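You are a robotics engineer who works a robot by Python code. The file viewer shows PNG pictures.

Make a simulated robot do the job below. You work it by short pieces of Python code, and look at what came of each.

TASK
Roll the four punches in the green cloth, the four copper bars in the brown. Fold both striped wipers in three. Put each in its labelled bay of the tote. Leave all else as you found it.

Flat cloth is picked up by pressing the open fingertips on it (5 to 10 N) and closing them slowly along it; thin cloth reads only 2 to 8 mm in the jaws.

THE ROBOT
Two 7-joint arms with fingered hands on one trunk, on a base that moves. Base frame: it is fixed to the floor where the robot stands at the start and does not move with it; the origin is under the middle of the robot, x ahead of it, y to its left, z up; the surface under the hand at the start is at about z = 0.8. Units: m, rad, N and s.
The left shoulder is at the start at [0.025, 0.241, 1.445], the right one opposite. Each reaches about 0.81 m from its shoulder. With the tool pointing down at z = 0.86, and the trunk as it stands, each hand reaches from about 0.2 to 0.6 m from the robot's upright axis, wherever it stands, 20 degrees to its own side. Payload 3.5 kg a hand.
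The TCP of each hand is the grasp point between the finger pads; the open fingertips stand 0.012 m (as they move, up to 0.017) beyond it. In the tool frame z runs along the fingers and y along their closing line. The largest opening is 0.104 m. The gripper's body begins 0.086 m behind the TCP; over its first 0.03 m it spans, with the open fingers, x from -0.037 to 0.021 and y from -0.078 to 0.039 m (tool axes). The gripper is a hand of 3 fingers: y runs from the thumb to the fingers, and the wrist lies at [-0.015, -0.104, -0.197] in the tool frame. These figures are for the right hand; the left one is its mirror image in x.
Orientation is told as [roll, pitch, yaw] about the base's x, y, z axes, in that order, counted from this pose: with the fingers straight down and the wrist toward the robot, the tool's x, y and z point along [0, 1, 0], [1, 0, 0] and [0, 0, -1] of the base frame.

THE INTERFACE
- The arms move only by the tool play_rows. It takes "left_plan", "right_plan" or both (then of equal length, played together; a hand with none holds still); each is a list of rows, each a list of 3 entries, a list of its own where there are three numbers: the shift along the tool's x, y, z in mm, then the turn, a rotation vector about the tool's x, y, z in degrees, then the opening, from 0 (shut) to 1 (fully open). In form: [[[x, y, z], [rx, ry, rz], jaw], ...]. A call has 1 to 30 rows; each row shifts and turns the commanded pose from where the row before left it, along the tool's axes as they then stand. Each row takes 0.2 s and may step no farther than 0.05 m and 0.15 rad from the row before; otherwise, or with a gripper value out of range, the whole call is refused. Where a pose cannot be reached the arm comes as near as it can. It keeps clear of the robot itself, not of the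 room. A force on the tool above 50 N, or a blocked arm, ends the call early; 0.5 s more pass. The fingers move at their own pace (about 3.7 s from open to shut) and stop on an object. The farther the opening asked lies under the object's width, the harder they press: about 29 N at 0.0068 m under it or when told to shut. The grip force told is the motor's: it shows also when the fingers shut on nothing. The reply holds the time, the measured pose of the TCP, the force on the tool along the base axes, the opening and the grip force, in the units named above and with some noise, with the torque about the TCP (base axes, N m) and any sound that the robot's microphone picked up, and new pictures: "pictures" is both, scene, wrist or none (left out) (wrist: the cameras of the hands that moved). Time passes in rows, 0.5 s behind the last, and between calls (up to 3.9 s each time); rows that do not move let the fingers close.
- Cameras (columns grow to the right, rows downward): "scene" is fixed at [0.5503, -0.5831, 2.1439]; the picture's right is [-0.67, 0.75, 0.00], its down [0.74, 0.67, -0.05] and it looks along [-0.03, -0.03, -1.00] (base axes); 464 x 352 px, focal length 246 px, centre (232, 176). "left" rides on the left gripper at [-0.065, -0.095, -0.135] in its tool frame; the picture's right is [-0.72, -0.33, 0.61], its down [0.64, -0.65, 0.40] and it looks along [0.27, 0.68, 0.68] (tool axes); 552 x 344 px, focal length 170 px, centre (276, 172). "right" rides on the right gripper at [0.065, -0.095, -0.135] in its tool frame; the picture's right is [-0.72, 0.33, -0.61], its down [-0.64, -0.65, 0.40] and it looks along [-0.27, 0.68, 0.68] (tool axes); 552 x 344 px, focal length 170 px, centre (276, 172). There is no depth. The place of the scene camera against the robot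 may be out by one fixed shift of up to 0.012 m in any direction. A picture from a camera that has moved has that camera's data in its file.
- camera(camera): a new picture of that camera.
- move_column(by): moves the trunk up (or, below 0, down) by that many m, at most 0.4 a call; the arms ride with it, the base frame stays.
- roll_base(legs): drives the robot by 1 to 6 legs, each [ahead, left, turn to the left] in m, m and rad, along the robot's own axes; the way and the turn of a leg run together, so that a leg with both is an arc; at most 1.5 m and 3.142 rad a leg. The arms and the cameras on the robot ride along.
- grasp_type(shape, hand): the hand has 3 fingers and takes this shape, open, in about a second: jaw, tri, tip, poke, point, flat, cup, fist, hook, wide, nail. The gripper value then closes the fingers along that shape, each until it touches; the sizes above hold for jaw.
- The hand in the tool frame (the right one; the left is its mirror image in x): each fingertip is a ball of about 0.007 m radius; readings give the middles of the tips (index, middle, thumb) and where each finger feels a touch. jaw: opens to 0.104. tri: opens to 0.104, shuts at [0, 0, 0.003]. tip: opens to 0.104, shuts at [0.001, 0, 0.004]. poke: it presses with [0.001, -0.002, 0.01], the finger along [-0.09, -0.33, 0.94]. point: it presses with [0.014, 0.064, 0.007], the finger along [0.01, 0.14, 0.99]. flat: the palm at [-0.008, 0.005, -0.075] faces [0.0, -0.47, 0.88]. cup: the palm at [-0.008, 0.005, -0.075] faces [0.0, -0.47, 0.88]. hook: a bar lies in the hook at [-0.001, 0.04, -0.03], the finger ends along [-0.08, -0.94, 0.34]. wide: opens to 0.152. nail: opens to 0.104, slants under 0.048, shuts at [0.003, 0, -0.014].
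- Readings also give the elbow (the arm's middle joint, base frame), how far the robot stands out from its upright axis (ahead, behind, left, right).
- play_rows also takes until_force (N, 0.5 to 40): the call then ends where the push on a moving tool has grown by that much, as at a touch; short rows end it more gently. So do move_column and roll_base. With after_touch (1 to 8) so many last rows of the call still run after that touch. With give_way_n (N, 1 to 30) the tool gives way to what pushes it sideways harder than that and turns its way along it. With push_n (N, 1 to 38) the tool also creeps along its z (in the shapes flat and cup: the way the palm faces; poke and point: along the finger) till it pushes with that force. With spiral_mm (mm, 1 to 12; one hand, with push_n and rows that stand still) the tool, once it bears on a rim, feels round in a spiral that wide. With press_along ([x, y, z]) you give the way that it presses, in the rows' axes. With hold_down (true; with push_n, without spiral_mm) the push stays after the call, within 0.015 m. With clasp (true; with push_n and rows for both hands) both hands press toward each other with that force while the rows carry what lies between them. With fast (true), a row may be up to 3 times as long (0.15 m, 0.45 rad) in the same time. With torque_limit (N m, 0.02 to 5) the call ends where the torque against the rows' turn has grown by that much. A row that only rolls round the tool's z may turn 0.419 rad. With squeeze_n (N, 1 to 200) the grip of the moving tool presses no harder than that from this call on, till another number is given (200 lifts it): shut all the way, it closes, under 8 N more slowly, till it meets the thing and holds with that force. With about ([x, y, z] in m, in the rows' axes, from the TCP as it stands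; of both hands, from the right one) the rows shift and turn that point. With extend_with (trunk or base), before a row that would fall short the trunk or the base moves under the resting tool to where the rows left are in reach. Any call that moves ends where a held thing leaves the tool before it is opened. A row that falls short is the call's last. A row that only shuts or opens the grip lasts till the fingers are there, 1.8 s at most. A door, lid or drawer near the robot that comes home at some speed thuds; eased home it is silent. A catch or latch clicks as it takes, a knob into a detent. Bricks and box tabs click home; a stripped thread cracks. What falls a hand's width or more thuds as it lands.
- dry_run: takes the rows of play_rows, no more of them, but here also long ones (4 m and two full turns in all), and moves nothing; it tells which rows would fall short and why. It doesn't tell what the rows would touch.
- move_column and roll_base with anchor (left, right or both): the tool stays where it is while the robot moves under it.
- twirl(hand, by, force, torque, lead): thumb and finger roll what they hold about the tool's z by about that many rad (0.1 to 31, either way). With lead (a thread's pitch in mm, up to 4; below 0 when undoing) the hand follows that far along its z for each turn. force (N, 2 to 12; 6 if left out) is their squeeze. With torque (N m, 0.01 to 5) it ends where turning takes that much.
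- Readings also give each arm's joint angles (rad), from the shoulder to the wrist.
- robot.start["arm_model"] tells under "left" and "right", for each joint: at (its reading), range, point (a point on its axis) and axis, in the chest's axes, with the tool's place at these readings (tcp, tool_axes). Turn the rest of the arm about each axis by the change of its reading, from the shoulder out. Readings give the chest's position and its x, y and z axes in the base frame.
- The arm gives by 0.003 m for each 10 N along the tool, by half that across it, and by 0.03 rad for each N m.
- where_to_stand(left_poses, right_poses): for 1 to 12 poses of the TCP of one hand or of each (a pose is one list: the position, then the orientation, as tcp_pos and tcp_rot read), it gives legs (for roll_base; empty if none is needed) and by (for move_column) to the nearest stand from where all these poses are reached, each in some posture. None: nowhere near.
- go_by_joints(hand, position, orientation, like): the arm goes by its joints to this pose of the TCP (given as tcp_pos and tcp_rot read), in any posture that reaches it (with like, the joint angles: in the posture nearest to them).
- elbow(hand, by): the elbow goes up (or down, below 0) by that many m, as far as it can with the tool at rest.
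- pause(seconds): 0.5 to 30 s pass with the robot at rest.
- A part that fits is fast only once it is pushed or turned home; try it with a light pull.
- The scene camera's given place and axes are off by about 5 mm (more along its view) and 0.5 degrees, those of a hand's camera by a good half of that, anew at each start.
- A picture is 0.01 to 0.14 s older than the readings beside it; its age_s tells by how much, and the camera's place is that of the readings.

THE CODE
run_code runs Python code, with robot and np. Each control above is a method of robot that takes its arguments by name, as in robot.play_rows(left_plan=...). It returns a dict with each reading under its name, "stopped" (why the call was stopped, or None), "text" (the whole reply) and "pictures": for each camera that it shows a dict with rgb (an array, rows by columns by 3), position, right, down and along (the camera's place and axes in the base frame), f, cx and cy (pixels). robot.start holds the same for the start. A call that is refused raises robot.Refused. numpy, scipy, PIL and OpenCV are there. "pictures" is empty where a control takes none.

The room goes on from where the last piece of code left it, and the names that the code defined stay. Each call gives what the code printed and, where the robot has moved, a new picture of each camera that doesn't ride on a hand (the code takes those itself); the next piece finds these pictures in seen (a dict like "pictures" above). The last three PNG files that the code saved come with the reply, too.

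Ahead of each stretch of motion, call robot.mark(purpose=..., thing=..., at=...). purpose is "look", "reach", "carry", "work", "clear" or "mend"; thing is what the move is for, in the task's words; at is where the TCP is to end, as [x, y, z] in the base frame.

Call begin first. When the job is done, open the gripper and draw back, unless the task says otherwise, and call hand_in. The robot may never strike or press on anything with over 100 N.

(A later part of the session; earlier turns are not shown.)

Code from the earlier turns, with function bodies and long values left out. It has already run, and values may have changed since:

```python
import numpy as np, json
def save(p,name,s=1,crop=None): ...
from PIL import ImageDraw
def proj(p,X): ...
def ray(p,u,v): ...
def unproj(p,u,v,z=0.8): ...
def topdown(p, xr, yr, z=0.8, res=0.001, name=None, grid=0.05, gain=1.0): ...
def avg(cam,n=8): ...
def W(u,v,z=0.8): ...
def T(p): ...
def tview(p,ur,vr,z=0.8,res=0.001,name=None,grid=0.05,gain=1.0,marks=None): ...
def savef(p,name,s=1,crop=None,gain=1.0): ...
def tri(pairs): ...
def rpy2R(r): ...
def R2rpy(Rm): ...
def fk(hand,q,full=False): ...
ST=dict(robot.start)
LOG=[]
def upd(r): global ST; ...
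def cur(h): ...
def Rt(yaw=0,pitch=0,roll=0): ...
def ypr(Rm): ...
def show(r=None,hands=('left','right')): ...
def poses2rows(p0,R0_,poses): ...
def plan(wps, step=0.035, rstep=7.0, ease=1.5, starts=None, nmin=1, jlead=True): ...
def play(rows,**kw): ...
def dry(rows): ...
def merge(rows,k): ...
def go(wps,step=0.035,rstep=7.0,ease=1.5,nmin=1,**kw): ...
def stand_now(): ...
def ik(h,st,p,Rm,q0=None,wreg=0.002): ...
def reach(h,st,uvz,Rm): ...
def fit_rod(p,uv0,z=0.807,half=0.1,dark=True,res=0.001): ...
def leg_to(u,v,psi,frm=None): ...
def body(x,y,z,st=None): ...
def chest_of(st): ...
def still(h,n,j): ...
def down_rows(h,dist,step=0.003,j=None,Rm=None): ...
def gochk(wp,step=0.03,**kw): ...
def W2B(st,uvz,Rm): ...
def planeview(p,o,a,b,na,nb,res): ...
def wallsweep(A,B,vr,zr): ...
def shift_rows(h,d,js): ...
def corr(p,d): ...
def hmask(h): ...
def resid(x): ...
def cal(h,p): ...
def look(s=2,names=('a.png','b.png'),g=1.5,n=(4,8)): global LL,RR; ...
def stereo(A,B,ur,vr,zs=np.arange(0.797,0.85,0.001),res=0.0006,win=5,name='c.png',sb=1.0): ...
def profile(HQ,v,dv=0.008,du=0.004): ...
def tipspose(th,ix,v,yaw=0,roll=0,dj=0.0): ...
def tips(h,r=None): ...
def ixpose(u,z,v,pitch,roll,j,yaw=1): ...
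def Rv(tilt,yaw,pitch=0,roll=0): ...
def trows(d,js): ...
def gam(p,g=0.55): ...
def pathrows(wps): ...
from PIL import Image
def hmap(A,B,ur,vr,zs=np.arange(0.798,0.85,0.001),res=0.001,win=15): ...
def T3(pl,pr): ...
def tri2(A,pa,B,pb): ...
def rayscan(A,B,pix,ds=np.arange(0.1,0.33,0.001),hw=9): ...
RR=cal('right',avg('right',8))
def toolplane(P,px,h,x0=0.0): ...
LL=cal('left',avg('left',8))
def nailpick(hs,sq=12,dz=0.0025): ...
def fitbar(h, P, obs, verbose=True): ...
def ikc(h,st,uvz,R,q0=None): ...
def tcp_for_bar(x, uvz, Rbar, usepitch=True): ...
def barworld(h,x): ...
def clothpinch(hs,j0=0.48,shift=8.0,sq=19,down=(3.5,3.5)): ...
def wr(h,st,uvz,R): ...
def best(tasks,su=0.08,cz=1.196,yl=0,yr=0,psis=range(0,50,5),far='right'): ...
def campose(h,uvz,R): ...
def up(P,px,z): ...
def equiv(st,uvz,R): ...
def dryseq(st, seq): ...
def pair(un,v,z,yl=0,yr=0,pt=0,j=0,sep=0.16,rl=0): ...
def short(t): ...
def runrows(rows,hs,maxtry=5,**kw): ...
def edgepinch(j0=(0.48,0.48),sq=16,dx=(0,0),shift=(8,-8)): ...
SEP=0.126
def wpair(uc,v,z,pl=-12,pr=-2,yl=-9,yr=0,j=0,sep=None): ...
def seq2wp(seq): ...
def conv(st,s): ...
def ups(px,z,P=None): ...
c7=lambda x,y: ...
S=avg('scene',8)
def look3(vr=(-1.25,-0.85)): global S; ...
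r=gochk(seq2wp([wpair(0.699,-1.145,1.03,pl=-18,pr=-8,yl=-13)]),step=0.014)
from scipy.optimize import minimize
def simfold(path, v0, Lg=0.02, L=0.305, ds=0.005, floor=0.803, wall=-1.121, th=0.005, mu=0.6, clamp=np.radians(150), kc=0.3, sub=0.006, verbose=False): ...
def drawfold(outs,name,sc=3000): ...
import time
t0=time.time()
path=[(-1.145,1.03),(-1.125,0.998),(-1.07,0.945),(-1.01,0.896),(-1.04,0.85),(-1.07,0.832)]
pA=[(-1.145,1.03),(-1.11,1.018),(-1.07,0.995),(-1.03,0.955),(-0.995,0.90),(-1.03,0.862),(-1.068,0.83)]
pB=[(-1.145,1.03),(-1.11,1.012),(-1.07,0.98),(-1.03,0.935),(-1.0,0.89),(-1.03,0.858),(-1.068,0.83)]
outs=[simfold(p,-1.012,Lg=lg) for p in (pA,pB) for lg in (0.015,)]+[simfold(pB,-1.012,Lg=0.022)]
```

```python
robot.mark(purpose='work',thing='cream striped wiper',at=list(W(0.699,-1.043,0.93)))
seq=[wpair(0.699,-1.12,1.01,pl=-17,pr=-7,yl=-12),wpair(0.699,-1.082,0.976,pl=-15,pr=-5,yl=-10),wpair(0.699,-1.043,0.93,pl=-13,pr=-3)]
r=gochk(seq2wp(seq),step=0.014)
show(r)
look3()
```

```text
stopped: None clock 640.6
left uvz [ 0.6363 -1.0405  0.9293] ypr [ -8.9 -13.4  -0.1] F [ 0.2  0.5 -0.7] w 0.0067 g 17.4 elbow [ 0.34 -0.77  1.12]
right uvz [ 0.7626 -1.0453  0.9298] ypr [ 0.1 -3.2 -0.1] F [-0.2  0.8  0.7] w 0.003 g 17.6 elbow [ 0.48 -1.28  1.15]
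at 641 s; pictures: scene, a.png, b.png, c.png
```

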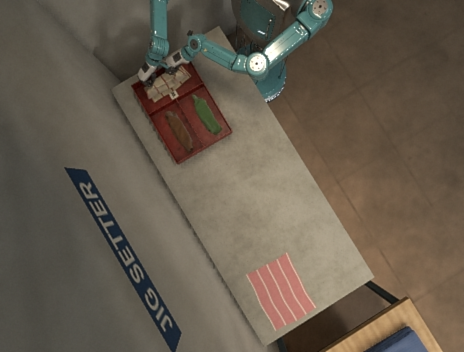

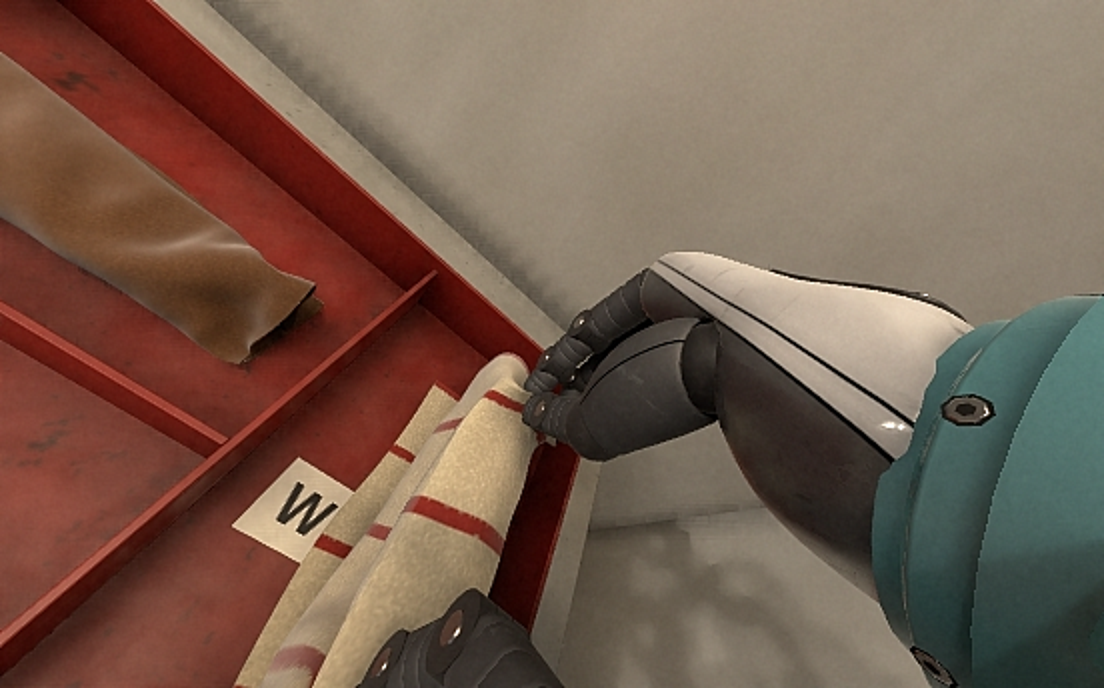

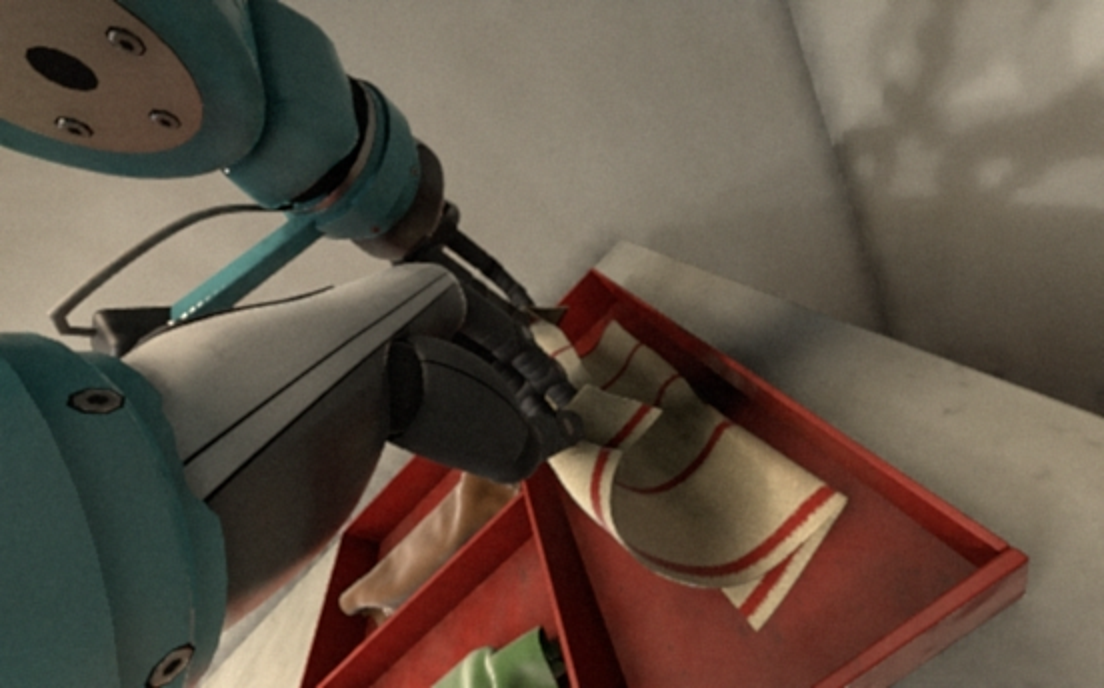

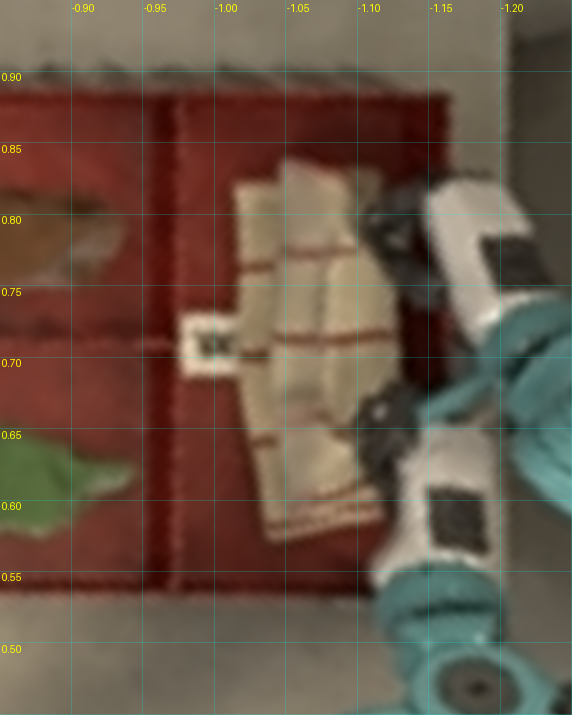

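```python
tview(LL,(0.52,0.90),(-1.16,-0.92),z=0.81,res=0.0005,name='a.png',gain=2.4)
savef(LL,'b.png',5,(250,130,470,344),2.3)
for px in [(757,628),(846,497),(728,422),(678,376),(641,344),(613,321)]:
    print(px,[np.round(up(LL,px,z),4) for z in (0.805,0.815)])
```

```text
(757, 628) [array([ 0.563, -1.03 ,  0.805]), array([ 0.561, -1.033,  0.815])]
(846, 497) [array([ 0.581, -1.108,  0.805]), array([ 0.578, -1.107,  0.815])]
(728, 422) [array([ 0.654, -1.097,  0.805]), array([ 0.647, -1.097,  0.815])]
(678, 376) [array([ 0.714, -1.099,  0.805]), array([ 0.705, -1.098,  0.815])]
(641, 344) [array([ 0.777, -1.099,  0.805]), array([ 0.765, -1.098,  0.815])]
(613, 321) [array([ 0.84 , -1.098,  0.805]), array([ 0.826, -1.098,  0.815])]
at 641 s; pictures: a.png, b.png
```

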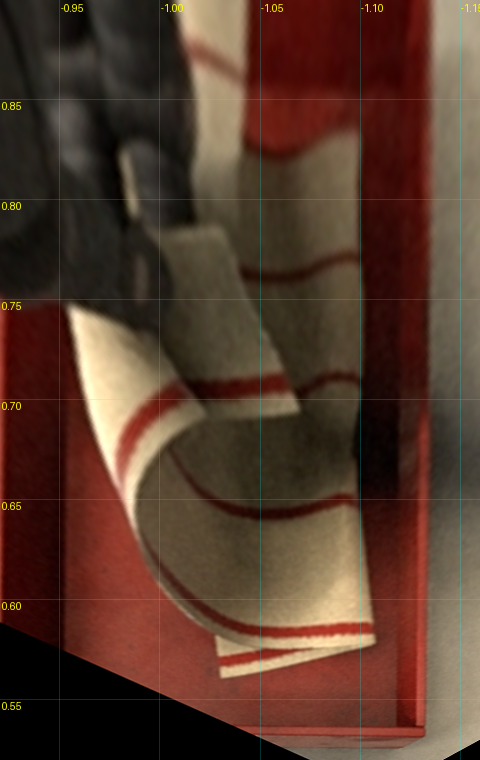

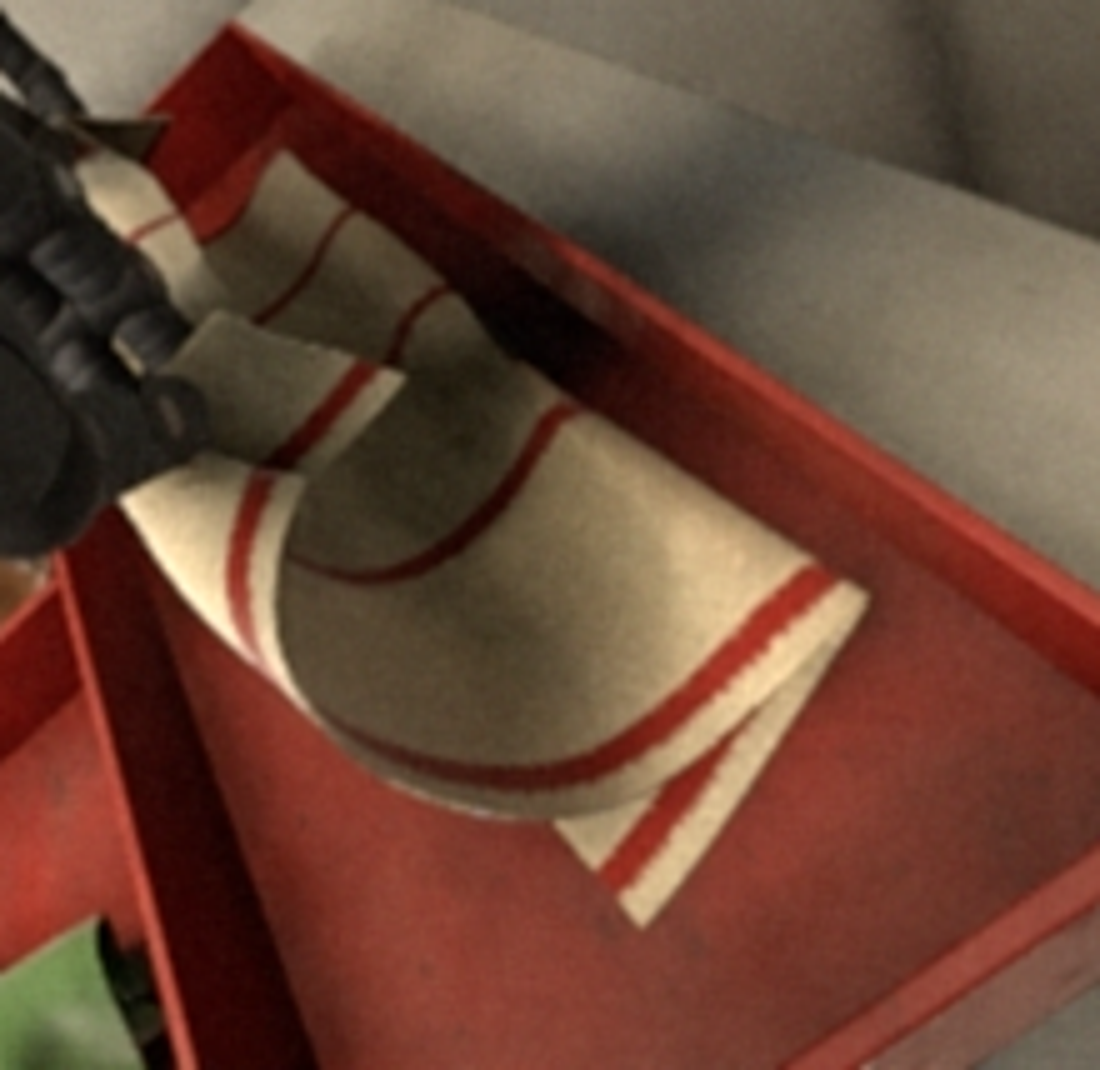

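```python
robot.mark(purpose='mend',thing='cream striped wiper',at=list(W(0.699,-0.977,1.122)))
seq=[wpair(0.699,-1.03,1.03,pl=-18,pr=-8),wpair(0.699,-0.977,1.122,pl=-22,pr=-13)]
r=gochk(seq2wp(seq),step=0.022)
show(r)
look3()
```

```text
stopped: None clock 643.3
left uvz [ 0.6361 -0.9753  1.1223] ypr [ -8.9 -21.7  -0.1] F [ 0.8  0.5 -1.2] w 0.0067 g 17.6 elbow [ 0.33 -0.7   1.21]
right uvz [ 0.7626 -0.9793  1.1221] ypr [  0.  -12.8   0.1] F [-0.3 -0.1 -0.2] w 0.003 g 18.3 elbow [ 0.48 -1.23  1.24]
at 645 s; pictures: scene, a.png, b.png, c.png
```

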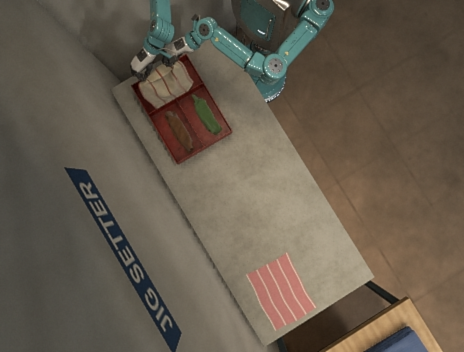

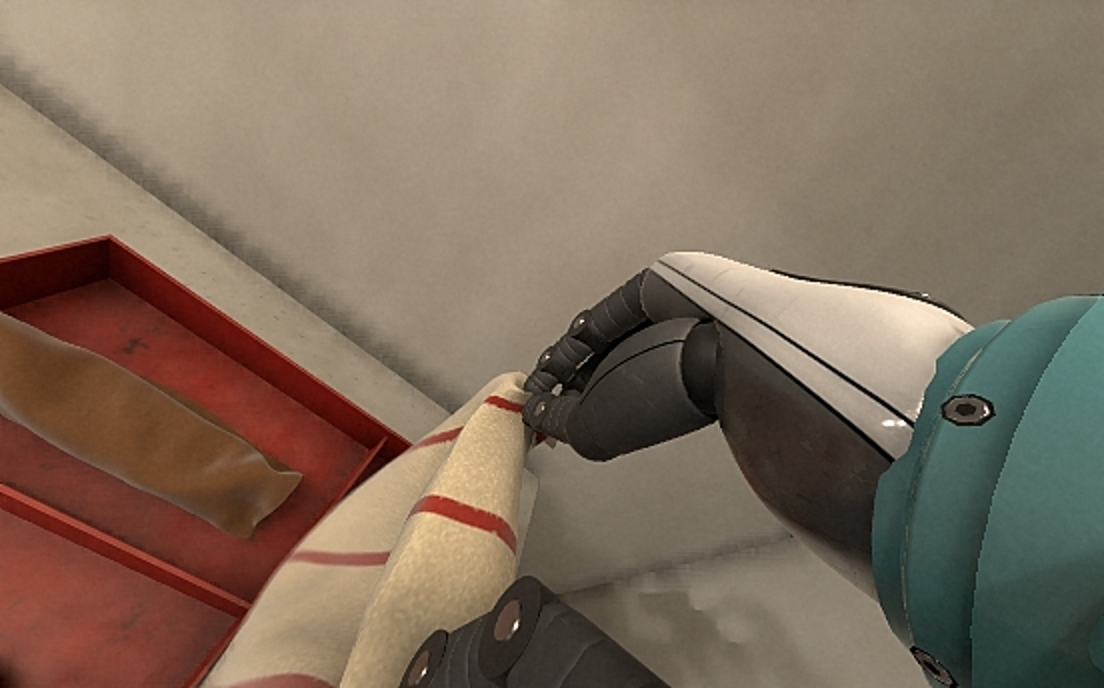

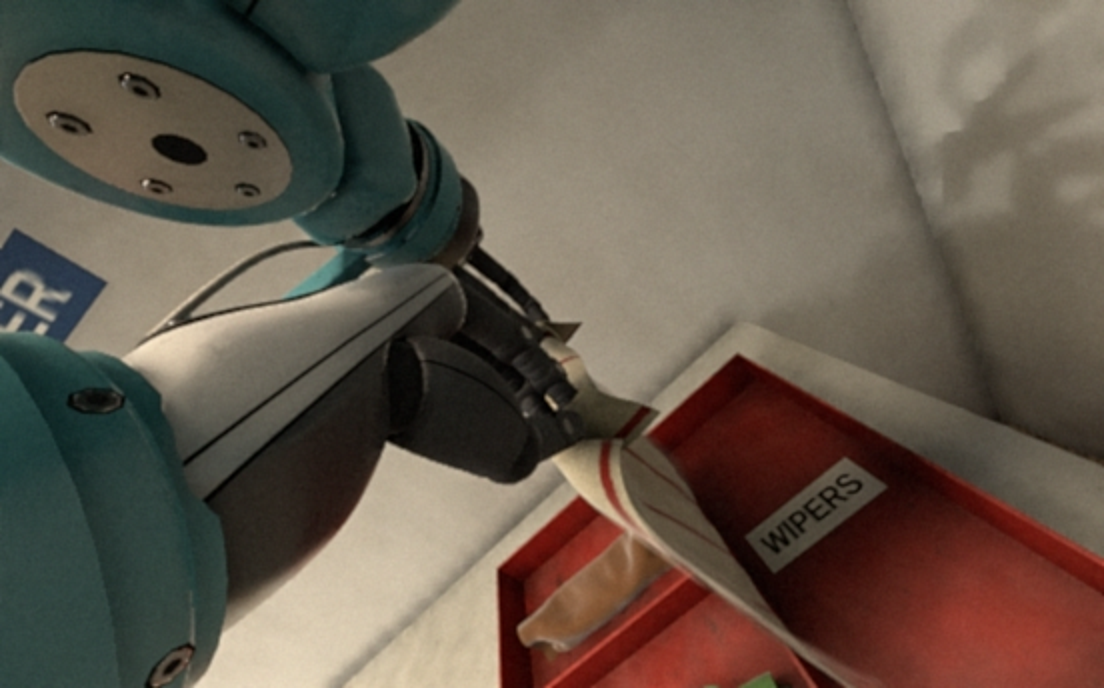

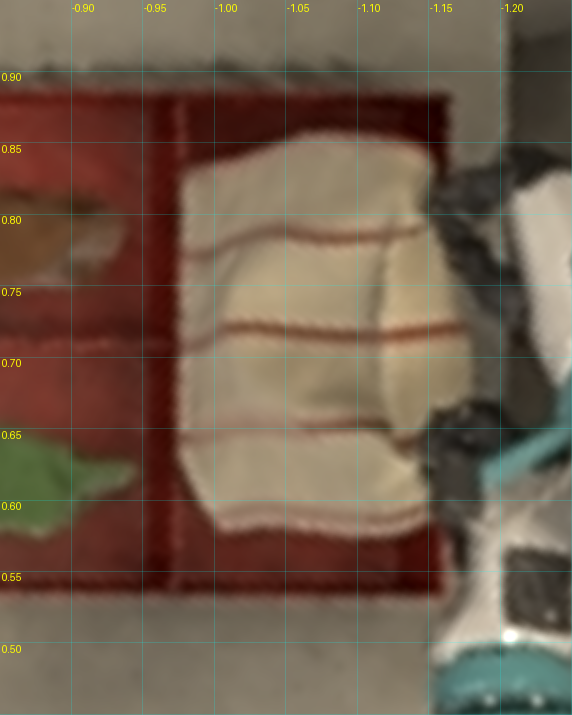

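```python
savef(LL,'b.png',6,(270,190,460,344),2.4)
for px in [(730,552),(692,492),(660,452),(800,640),(870,682)]:
    print(px,[np.round(up(LL,px,z),4) for z in (0.805,0.82,0.85,0.9)])
print(np.round(T(LL['position']),3))
tview(S,(0.5,0.9),(-1.2,-0.9),z=0.81,res=0.0004,name='c.png',gain=1.5)
```

```text
(730, 552) [array([ 0.716, -0.948,  0.805]), array([ 0.708, -0.95 ,  0.82 ]), array([ 0.691, -0.956,  0.85 ]), array([ 0.664, -0.964,  0.9  ])]
(692, 492) [array([ 0.797, -0.954,  0.805]), array([ 0.785, -0.956,  0.82 ]), array([ 0.763, -0.961,  0.85 ]), array([ 0.726, -0.969,  0.9  ])]
(660, 452) [array([ 0.879, -0.951,  0.805]), array([ 0.865, -0.954,  0.82 ]), array([ 0.837, -0.959,  0.85 ]), array([ 0.789, -0.967,  0.9  ])]
(800, 640) [array([ 0.632, -0.952,  0.805]), array([ 0.627, -0.954,  0.82 ]), array([ 0.616, -0.959,  0.85 ]), array([ 0.599, -0.967,  0.9  ])]
(870, 682) [array([ 0.593, -0.975,  0.805]), array([ 0.59 , -0.977,  0.82 ]), array([ 0.582, -0.98 ,  0.85 ]), array([ 0.57 , -0.985,  0.9  ])]
[ 0.493 -1.018  1.21 ]
at 645 s; pictures: b.png, c.png
```

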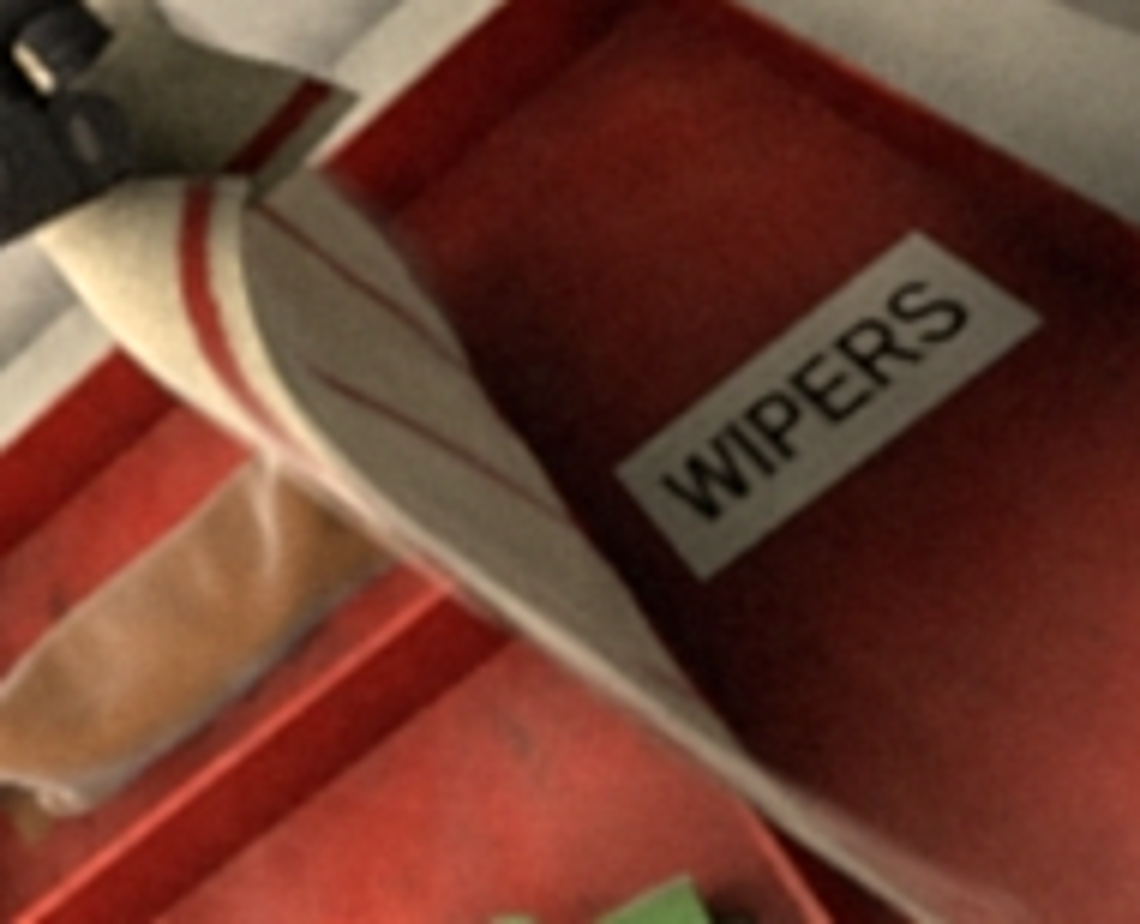

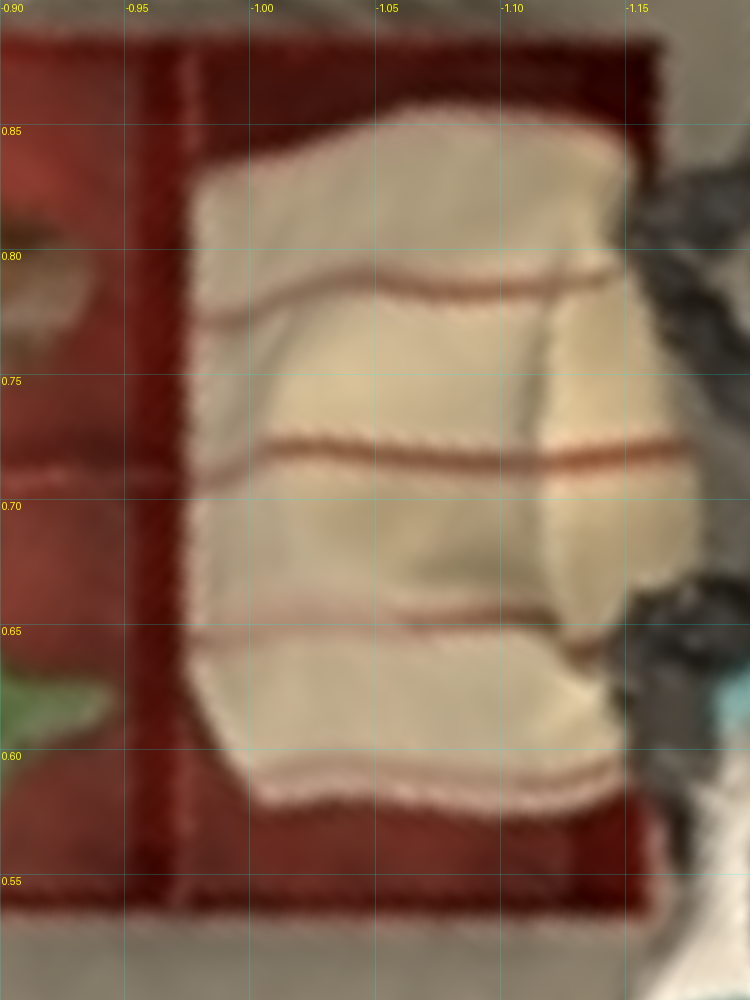

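```python
def wp2(uc,v,z,pl,pr,yl=-9,yr=0,j=0,sep=None,dv=0.005,dz=0.003):
    s=SEP if sep is None else sep
    return {'left':((uc-s/2,v+dv,z-dz),Rt(yl,pl),j),'right':((uc+s/2,v-dv,z+dz),Rt(yr,pr),j)}
robot.mark(purpose='work',thing='cream striped wiper',at=list(W(0.699,-1.115,1.03)))
seq=[wp2(0.699,-1.0,1.104,-21,-12),wp2(0.699,-1.035,1.082,-20,-11),wp2(0.699,-1.078,1.056,-19,-9,yl=-10),wp2(0.699,-1.115,1.03,-18,-8,yl=-12)]
r=gochk(seq2wp(seq),step=0.014)
show(r)
look3()
```

```text
stopped: None clock 648.2
left uvz [ 0.6362 -1.1095  1.0268] ypr [-12.3 -18.1   0.2] F [-0.2  0.3  0. ] w 0.0067 g 17.8 elbow [ 0.35 -0.82  1.18]
right uvz [ 0.7615 -1.1196  1.0332] ypr [ 0.1 -8.3 -0.1] F [0.2 0.8 1. ] w 0.003 g 17.5 elbow [ 0.47 -1.36  1.19]
at 649 s; pictures: scene, a.png, b.png, c.png
```

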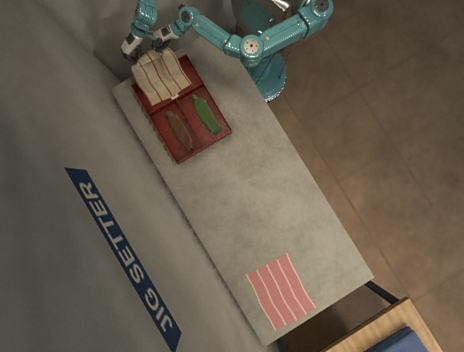

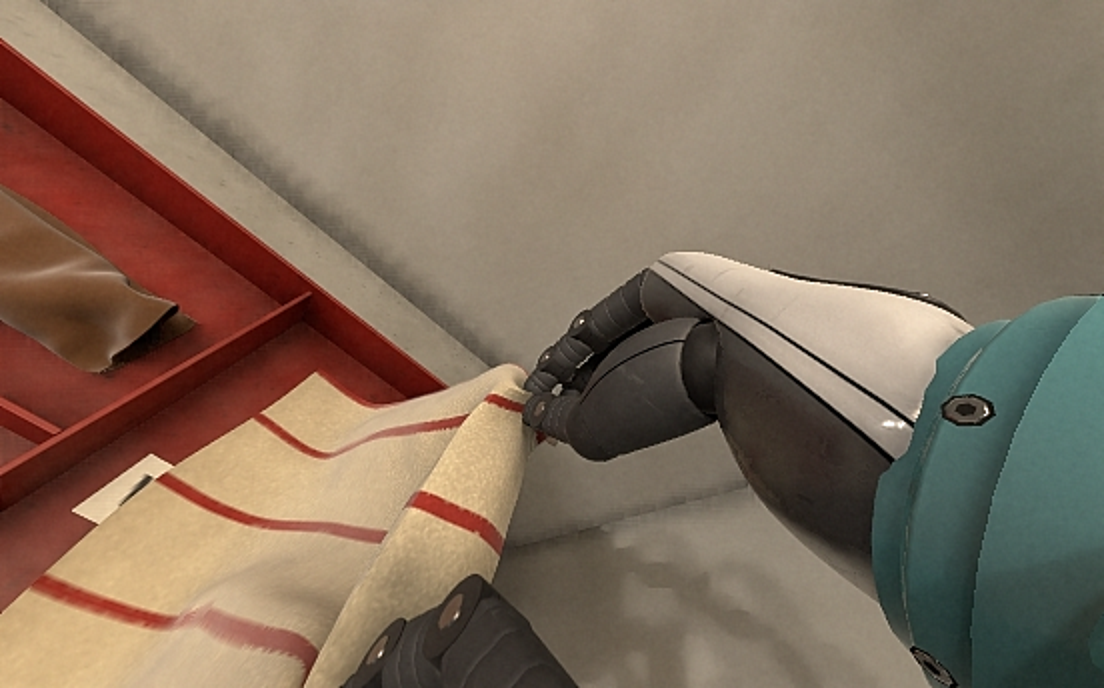

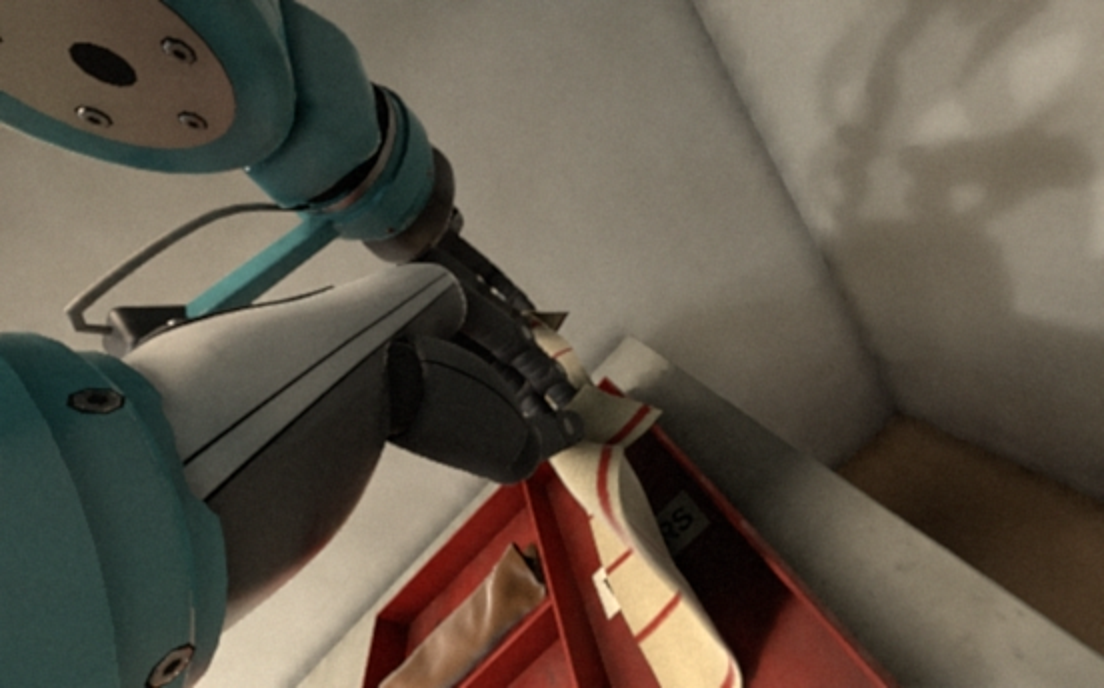

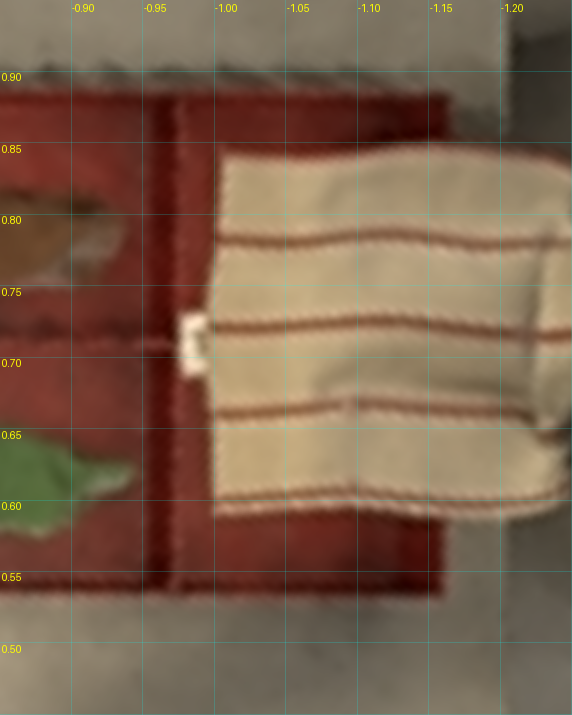

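```python
robot.mark(purpose='work',thing='cream striped wiper',at=list(W(0.699,-1.049,0.905)))
seq=[wp2(0.699,-1.138,1.002,-17,-7,yl=-13),wp2(0.699,-1.124,0.981,-16,-6,yl=-12),wp2(0.699,-1.088,0.949,-14,-4,yl=-10),wp2(0.699,-1.049,0.905,-12,-2)]
r=gochk(seq2wp(seq),step=0.014)
show(r)
look3()
tview(LL,(0.52,0.90),(-1.16,-0.92),z=0.81,res=0.0005,name='a.png',gain=2.4)
```

```text
stopped: None clock 652.4
left uvz [ 0.6364 -1.0441  0.9015] ypr [ -9.  -12.2   0. ] F [-0.7  0.8 -0.4] w 0.0067 g 17.8 elbow [ 0.33 -0.78  1.11]
right uvz [ 0.7622 -1.0547  0.9083] ypr [-0.3 -1.7  0.2] F [-0.2  0.7 -0.2] w 0.003 g 18.4 elbow [ 0.48 -1.29  1.14]
at 652 s; pictures: scene, b.png, c.png, a.png
```

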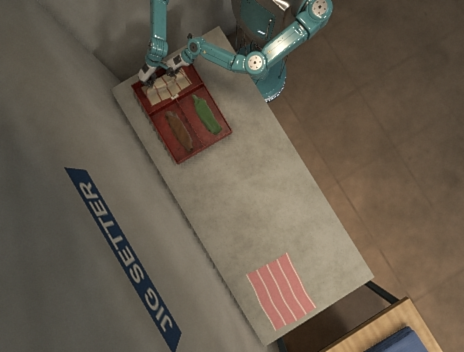

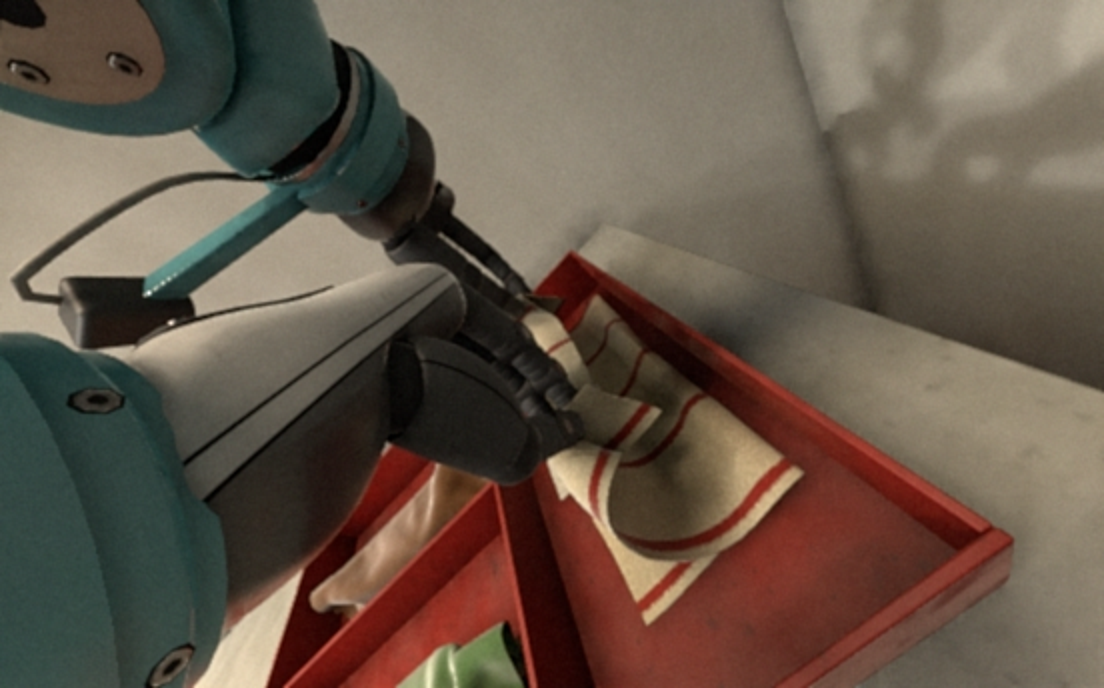

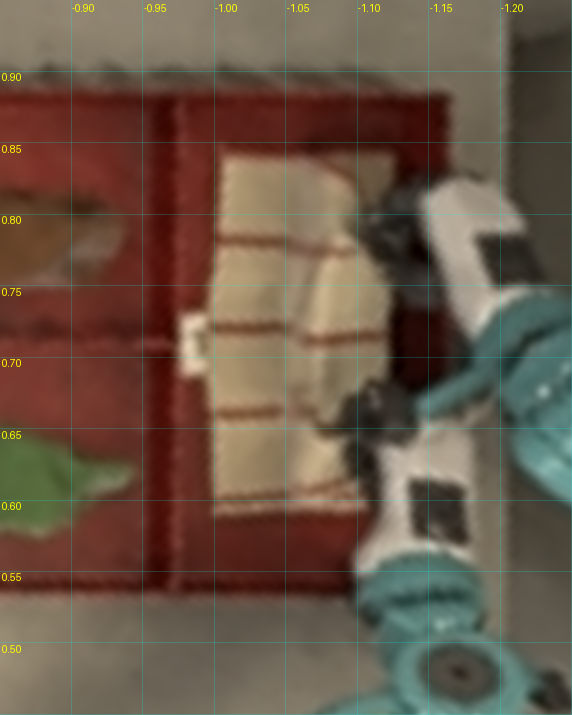

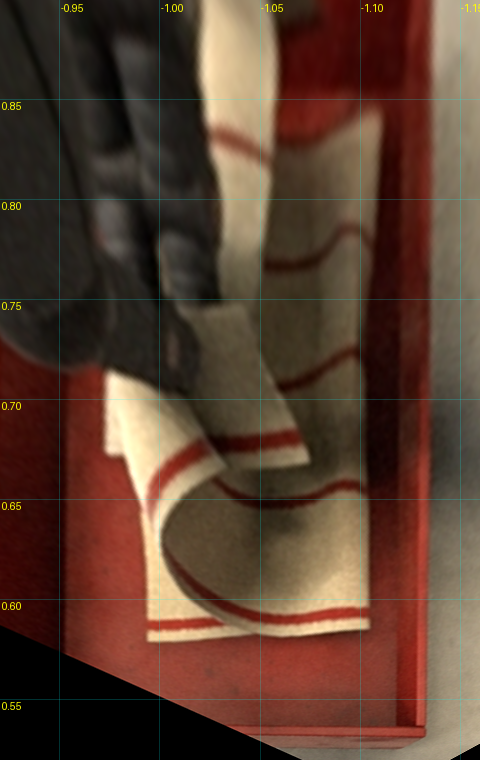

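```python
off=lambda p:[(v+0.012,z-0.004) for v,z in p]
p1=[(-1.115,1.03),(-1.138,1.002),(-1.124,0.981),(-1.088,0.949),(-1.049,0.905)]
o=[]
for p2 in ([(-1.01,0.882),(-1.015,0.862),(-1.045,0.843),(-1.077,0.828)],[(-1.02,0.88),(-1.025,0.86),(-1.05,0.843),(-1.077,0.828)],[(-1.0,0.885),(-1.005,0.865),(-1.04,0.85),(-1.077,0.828)]):
    o.append(simfold(off(p1+p2),-0.993,Lg=0.017,L=0.295,clamp=np.pi,kc=1.0,th=0.003)[4:])
drawfold(o,'a.png')
```

```text
at 652 s; pictures: a.png
```

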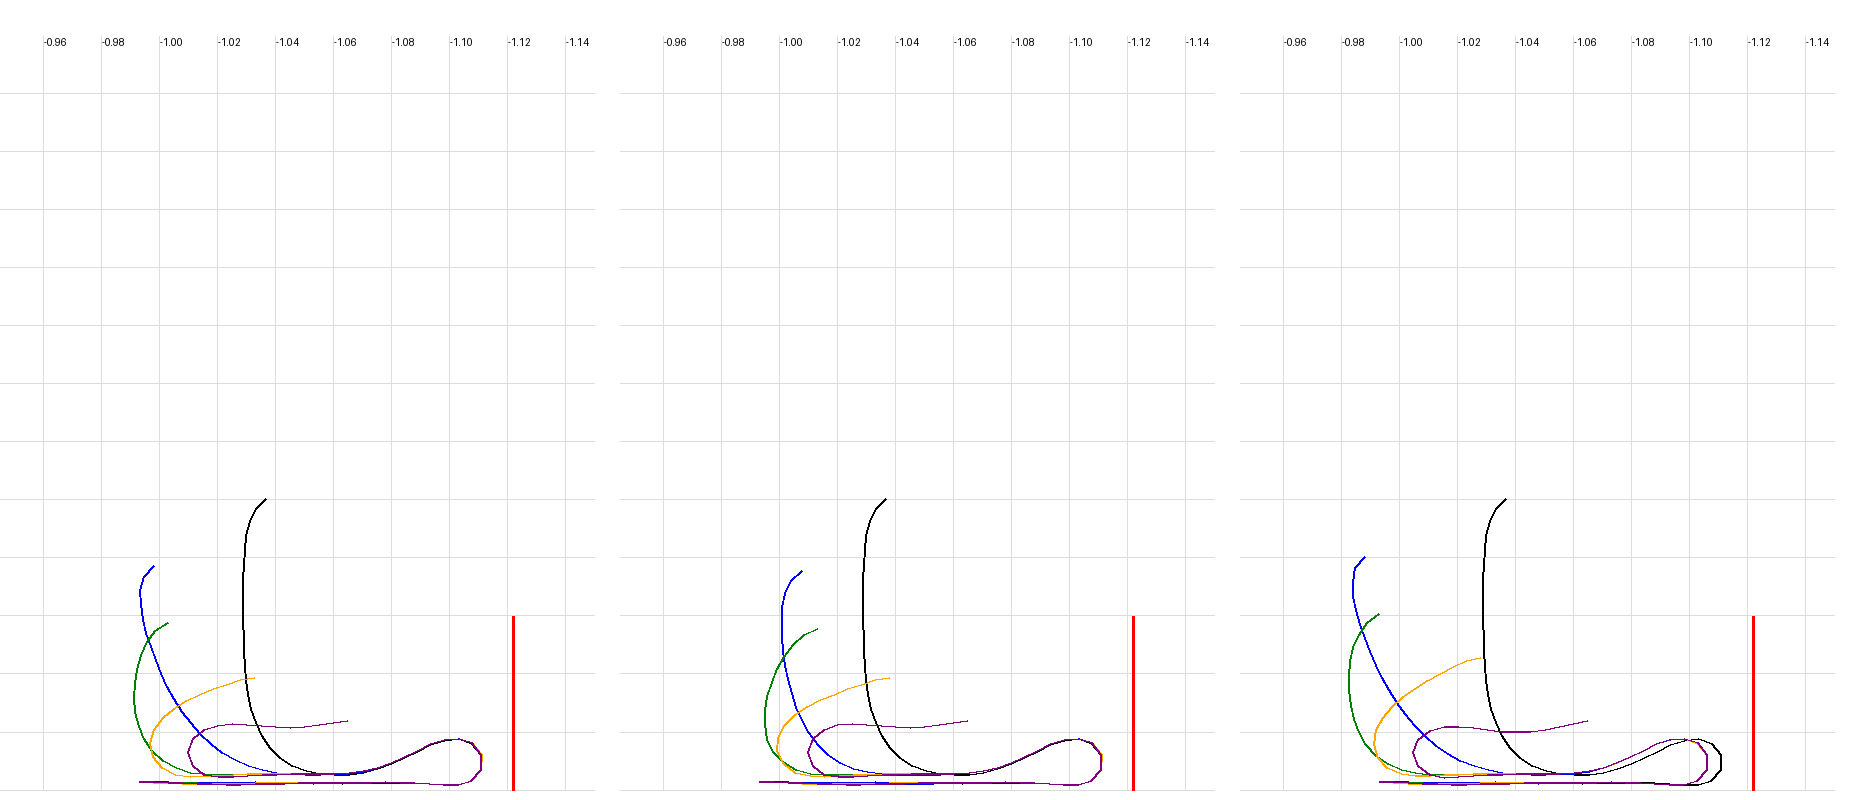

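```python
robot.mark(purpose='work',thing='cream striped wiper',at=list(W(0.699,-1.05,0.84)))
seq=[wp2(0.699,-1.017,0.878,-12,-2),wp2(0.699,-1.019,0.858,-12,-2,dz=0.002),wp2(0.699,-1.05,0.84,-12,-2,dz=0.001)]
r=gochk(seq2wp(seq),step=0.012)
show(r)
look3()
```

```text
stopped: None clock 655.1
left uvz [ 0.6354 -1.045   0.8393] ypr [ -9.1 -11.7   0.1] F [ 0.   1.4 -1. ] w 0.0067 g 17.9 elbow [ 0.32 -0.8   1.07]
right uvz [ 0.7612 -1.0539  0.8405] ypr [ 0.3 -2.   0. ] F [0.1 1.5 0.1] w 0.003 g 17.5 elbow [ 0.47 -1.27  1.11]
at 655 s; pictures: scene, a.png, b.png, c.png
```

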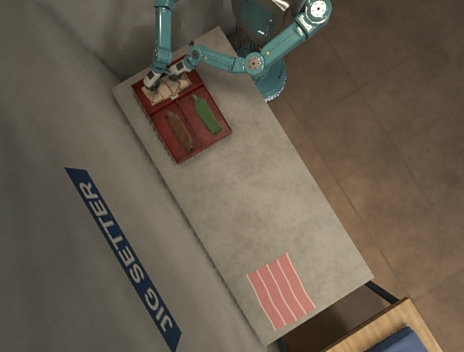

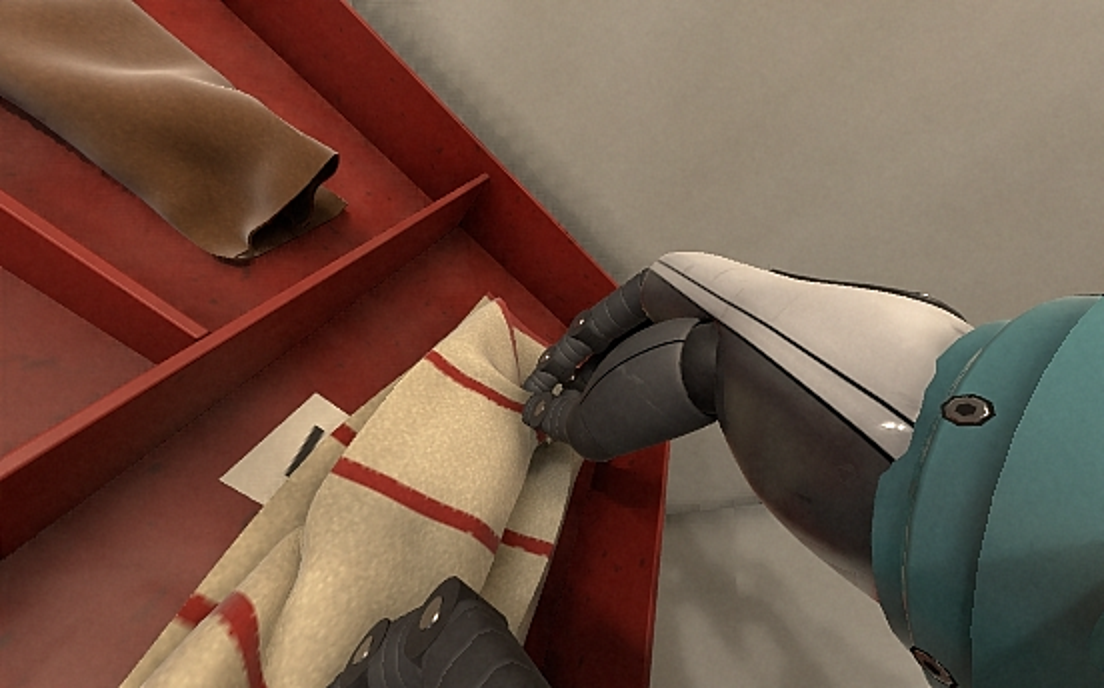

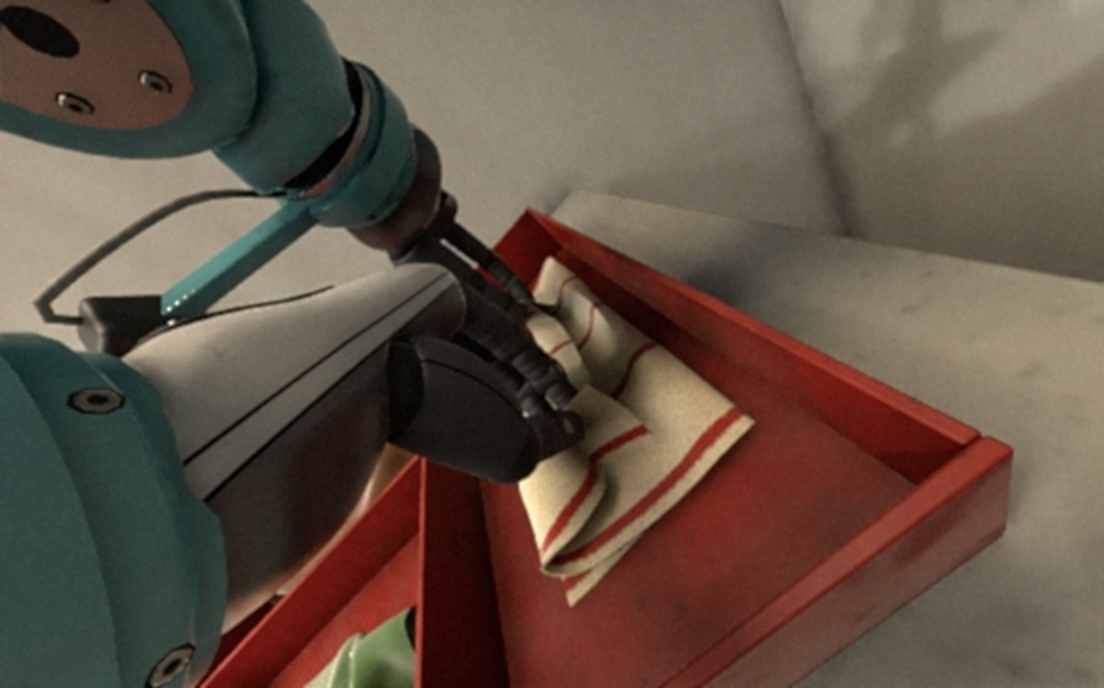

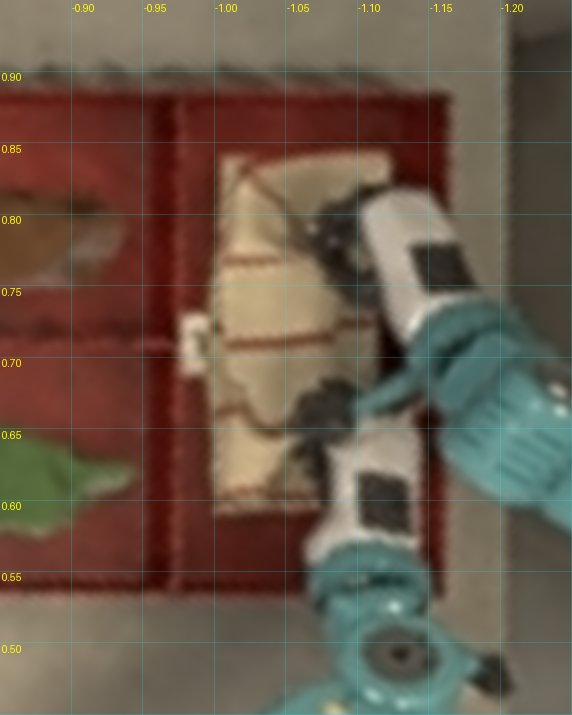

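```python
robot.mark(purpose='work',thing='cream striped wiper',at=list(W(0.705,-1.072,0.822)))
seq=[wp2(0.703,-1.066,0.833,-11,-1,dz=0.0),wp2(0.705,-1.072,0.826,-10,0,dz=0.0)]
r=gochk(seq2wp(seq),step=0.008)
show(r)
look3()
print([k for k in ST if 'left' in k])
print(len(LOG),type(LOG[-1]))
```

```text
stopped: None clock 656.7
left uvz [ 0.6418 -1.0683  0.8265] ypr [ -9.  -10.1  -0.2] F [0.3 0.6 0.2] w 0.0067 g 17.8 elbow [ 0.32 -0.84  1.07]
right uvz [ 0.7681 -1.0778  0.8264] ypr [-0.2 -0.2 -0.1] F [-0.8  0.6  1.1] w 0.003 g 17.7 elbow [ 0.47 -1.28  1.1 ]
['left_tcp_pos', 'left_tcp_rot', 'left_contact_force', 'left_ft_torque', 'left_gripper_width', 'left_grip_force', 'left_shape', 'left_fingertips', 'left_joint angles', 'left_elbow', 'trunk travel left (down, up)', "left joints allow a turn about the tool's z of", 'left_mean force', 'left_touch', 'stopped in row 5 (left hand)', 'stopped in row 4 (left hand)', 'stopped in row 2 (left hand)']
195 <class 'dict'>
at 657 s; pictures: scene, a.png, b.png, c.png
```

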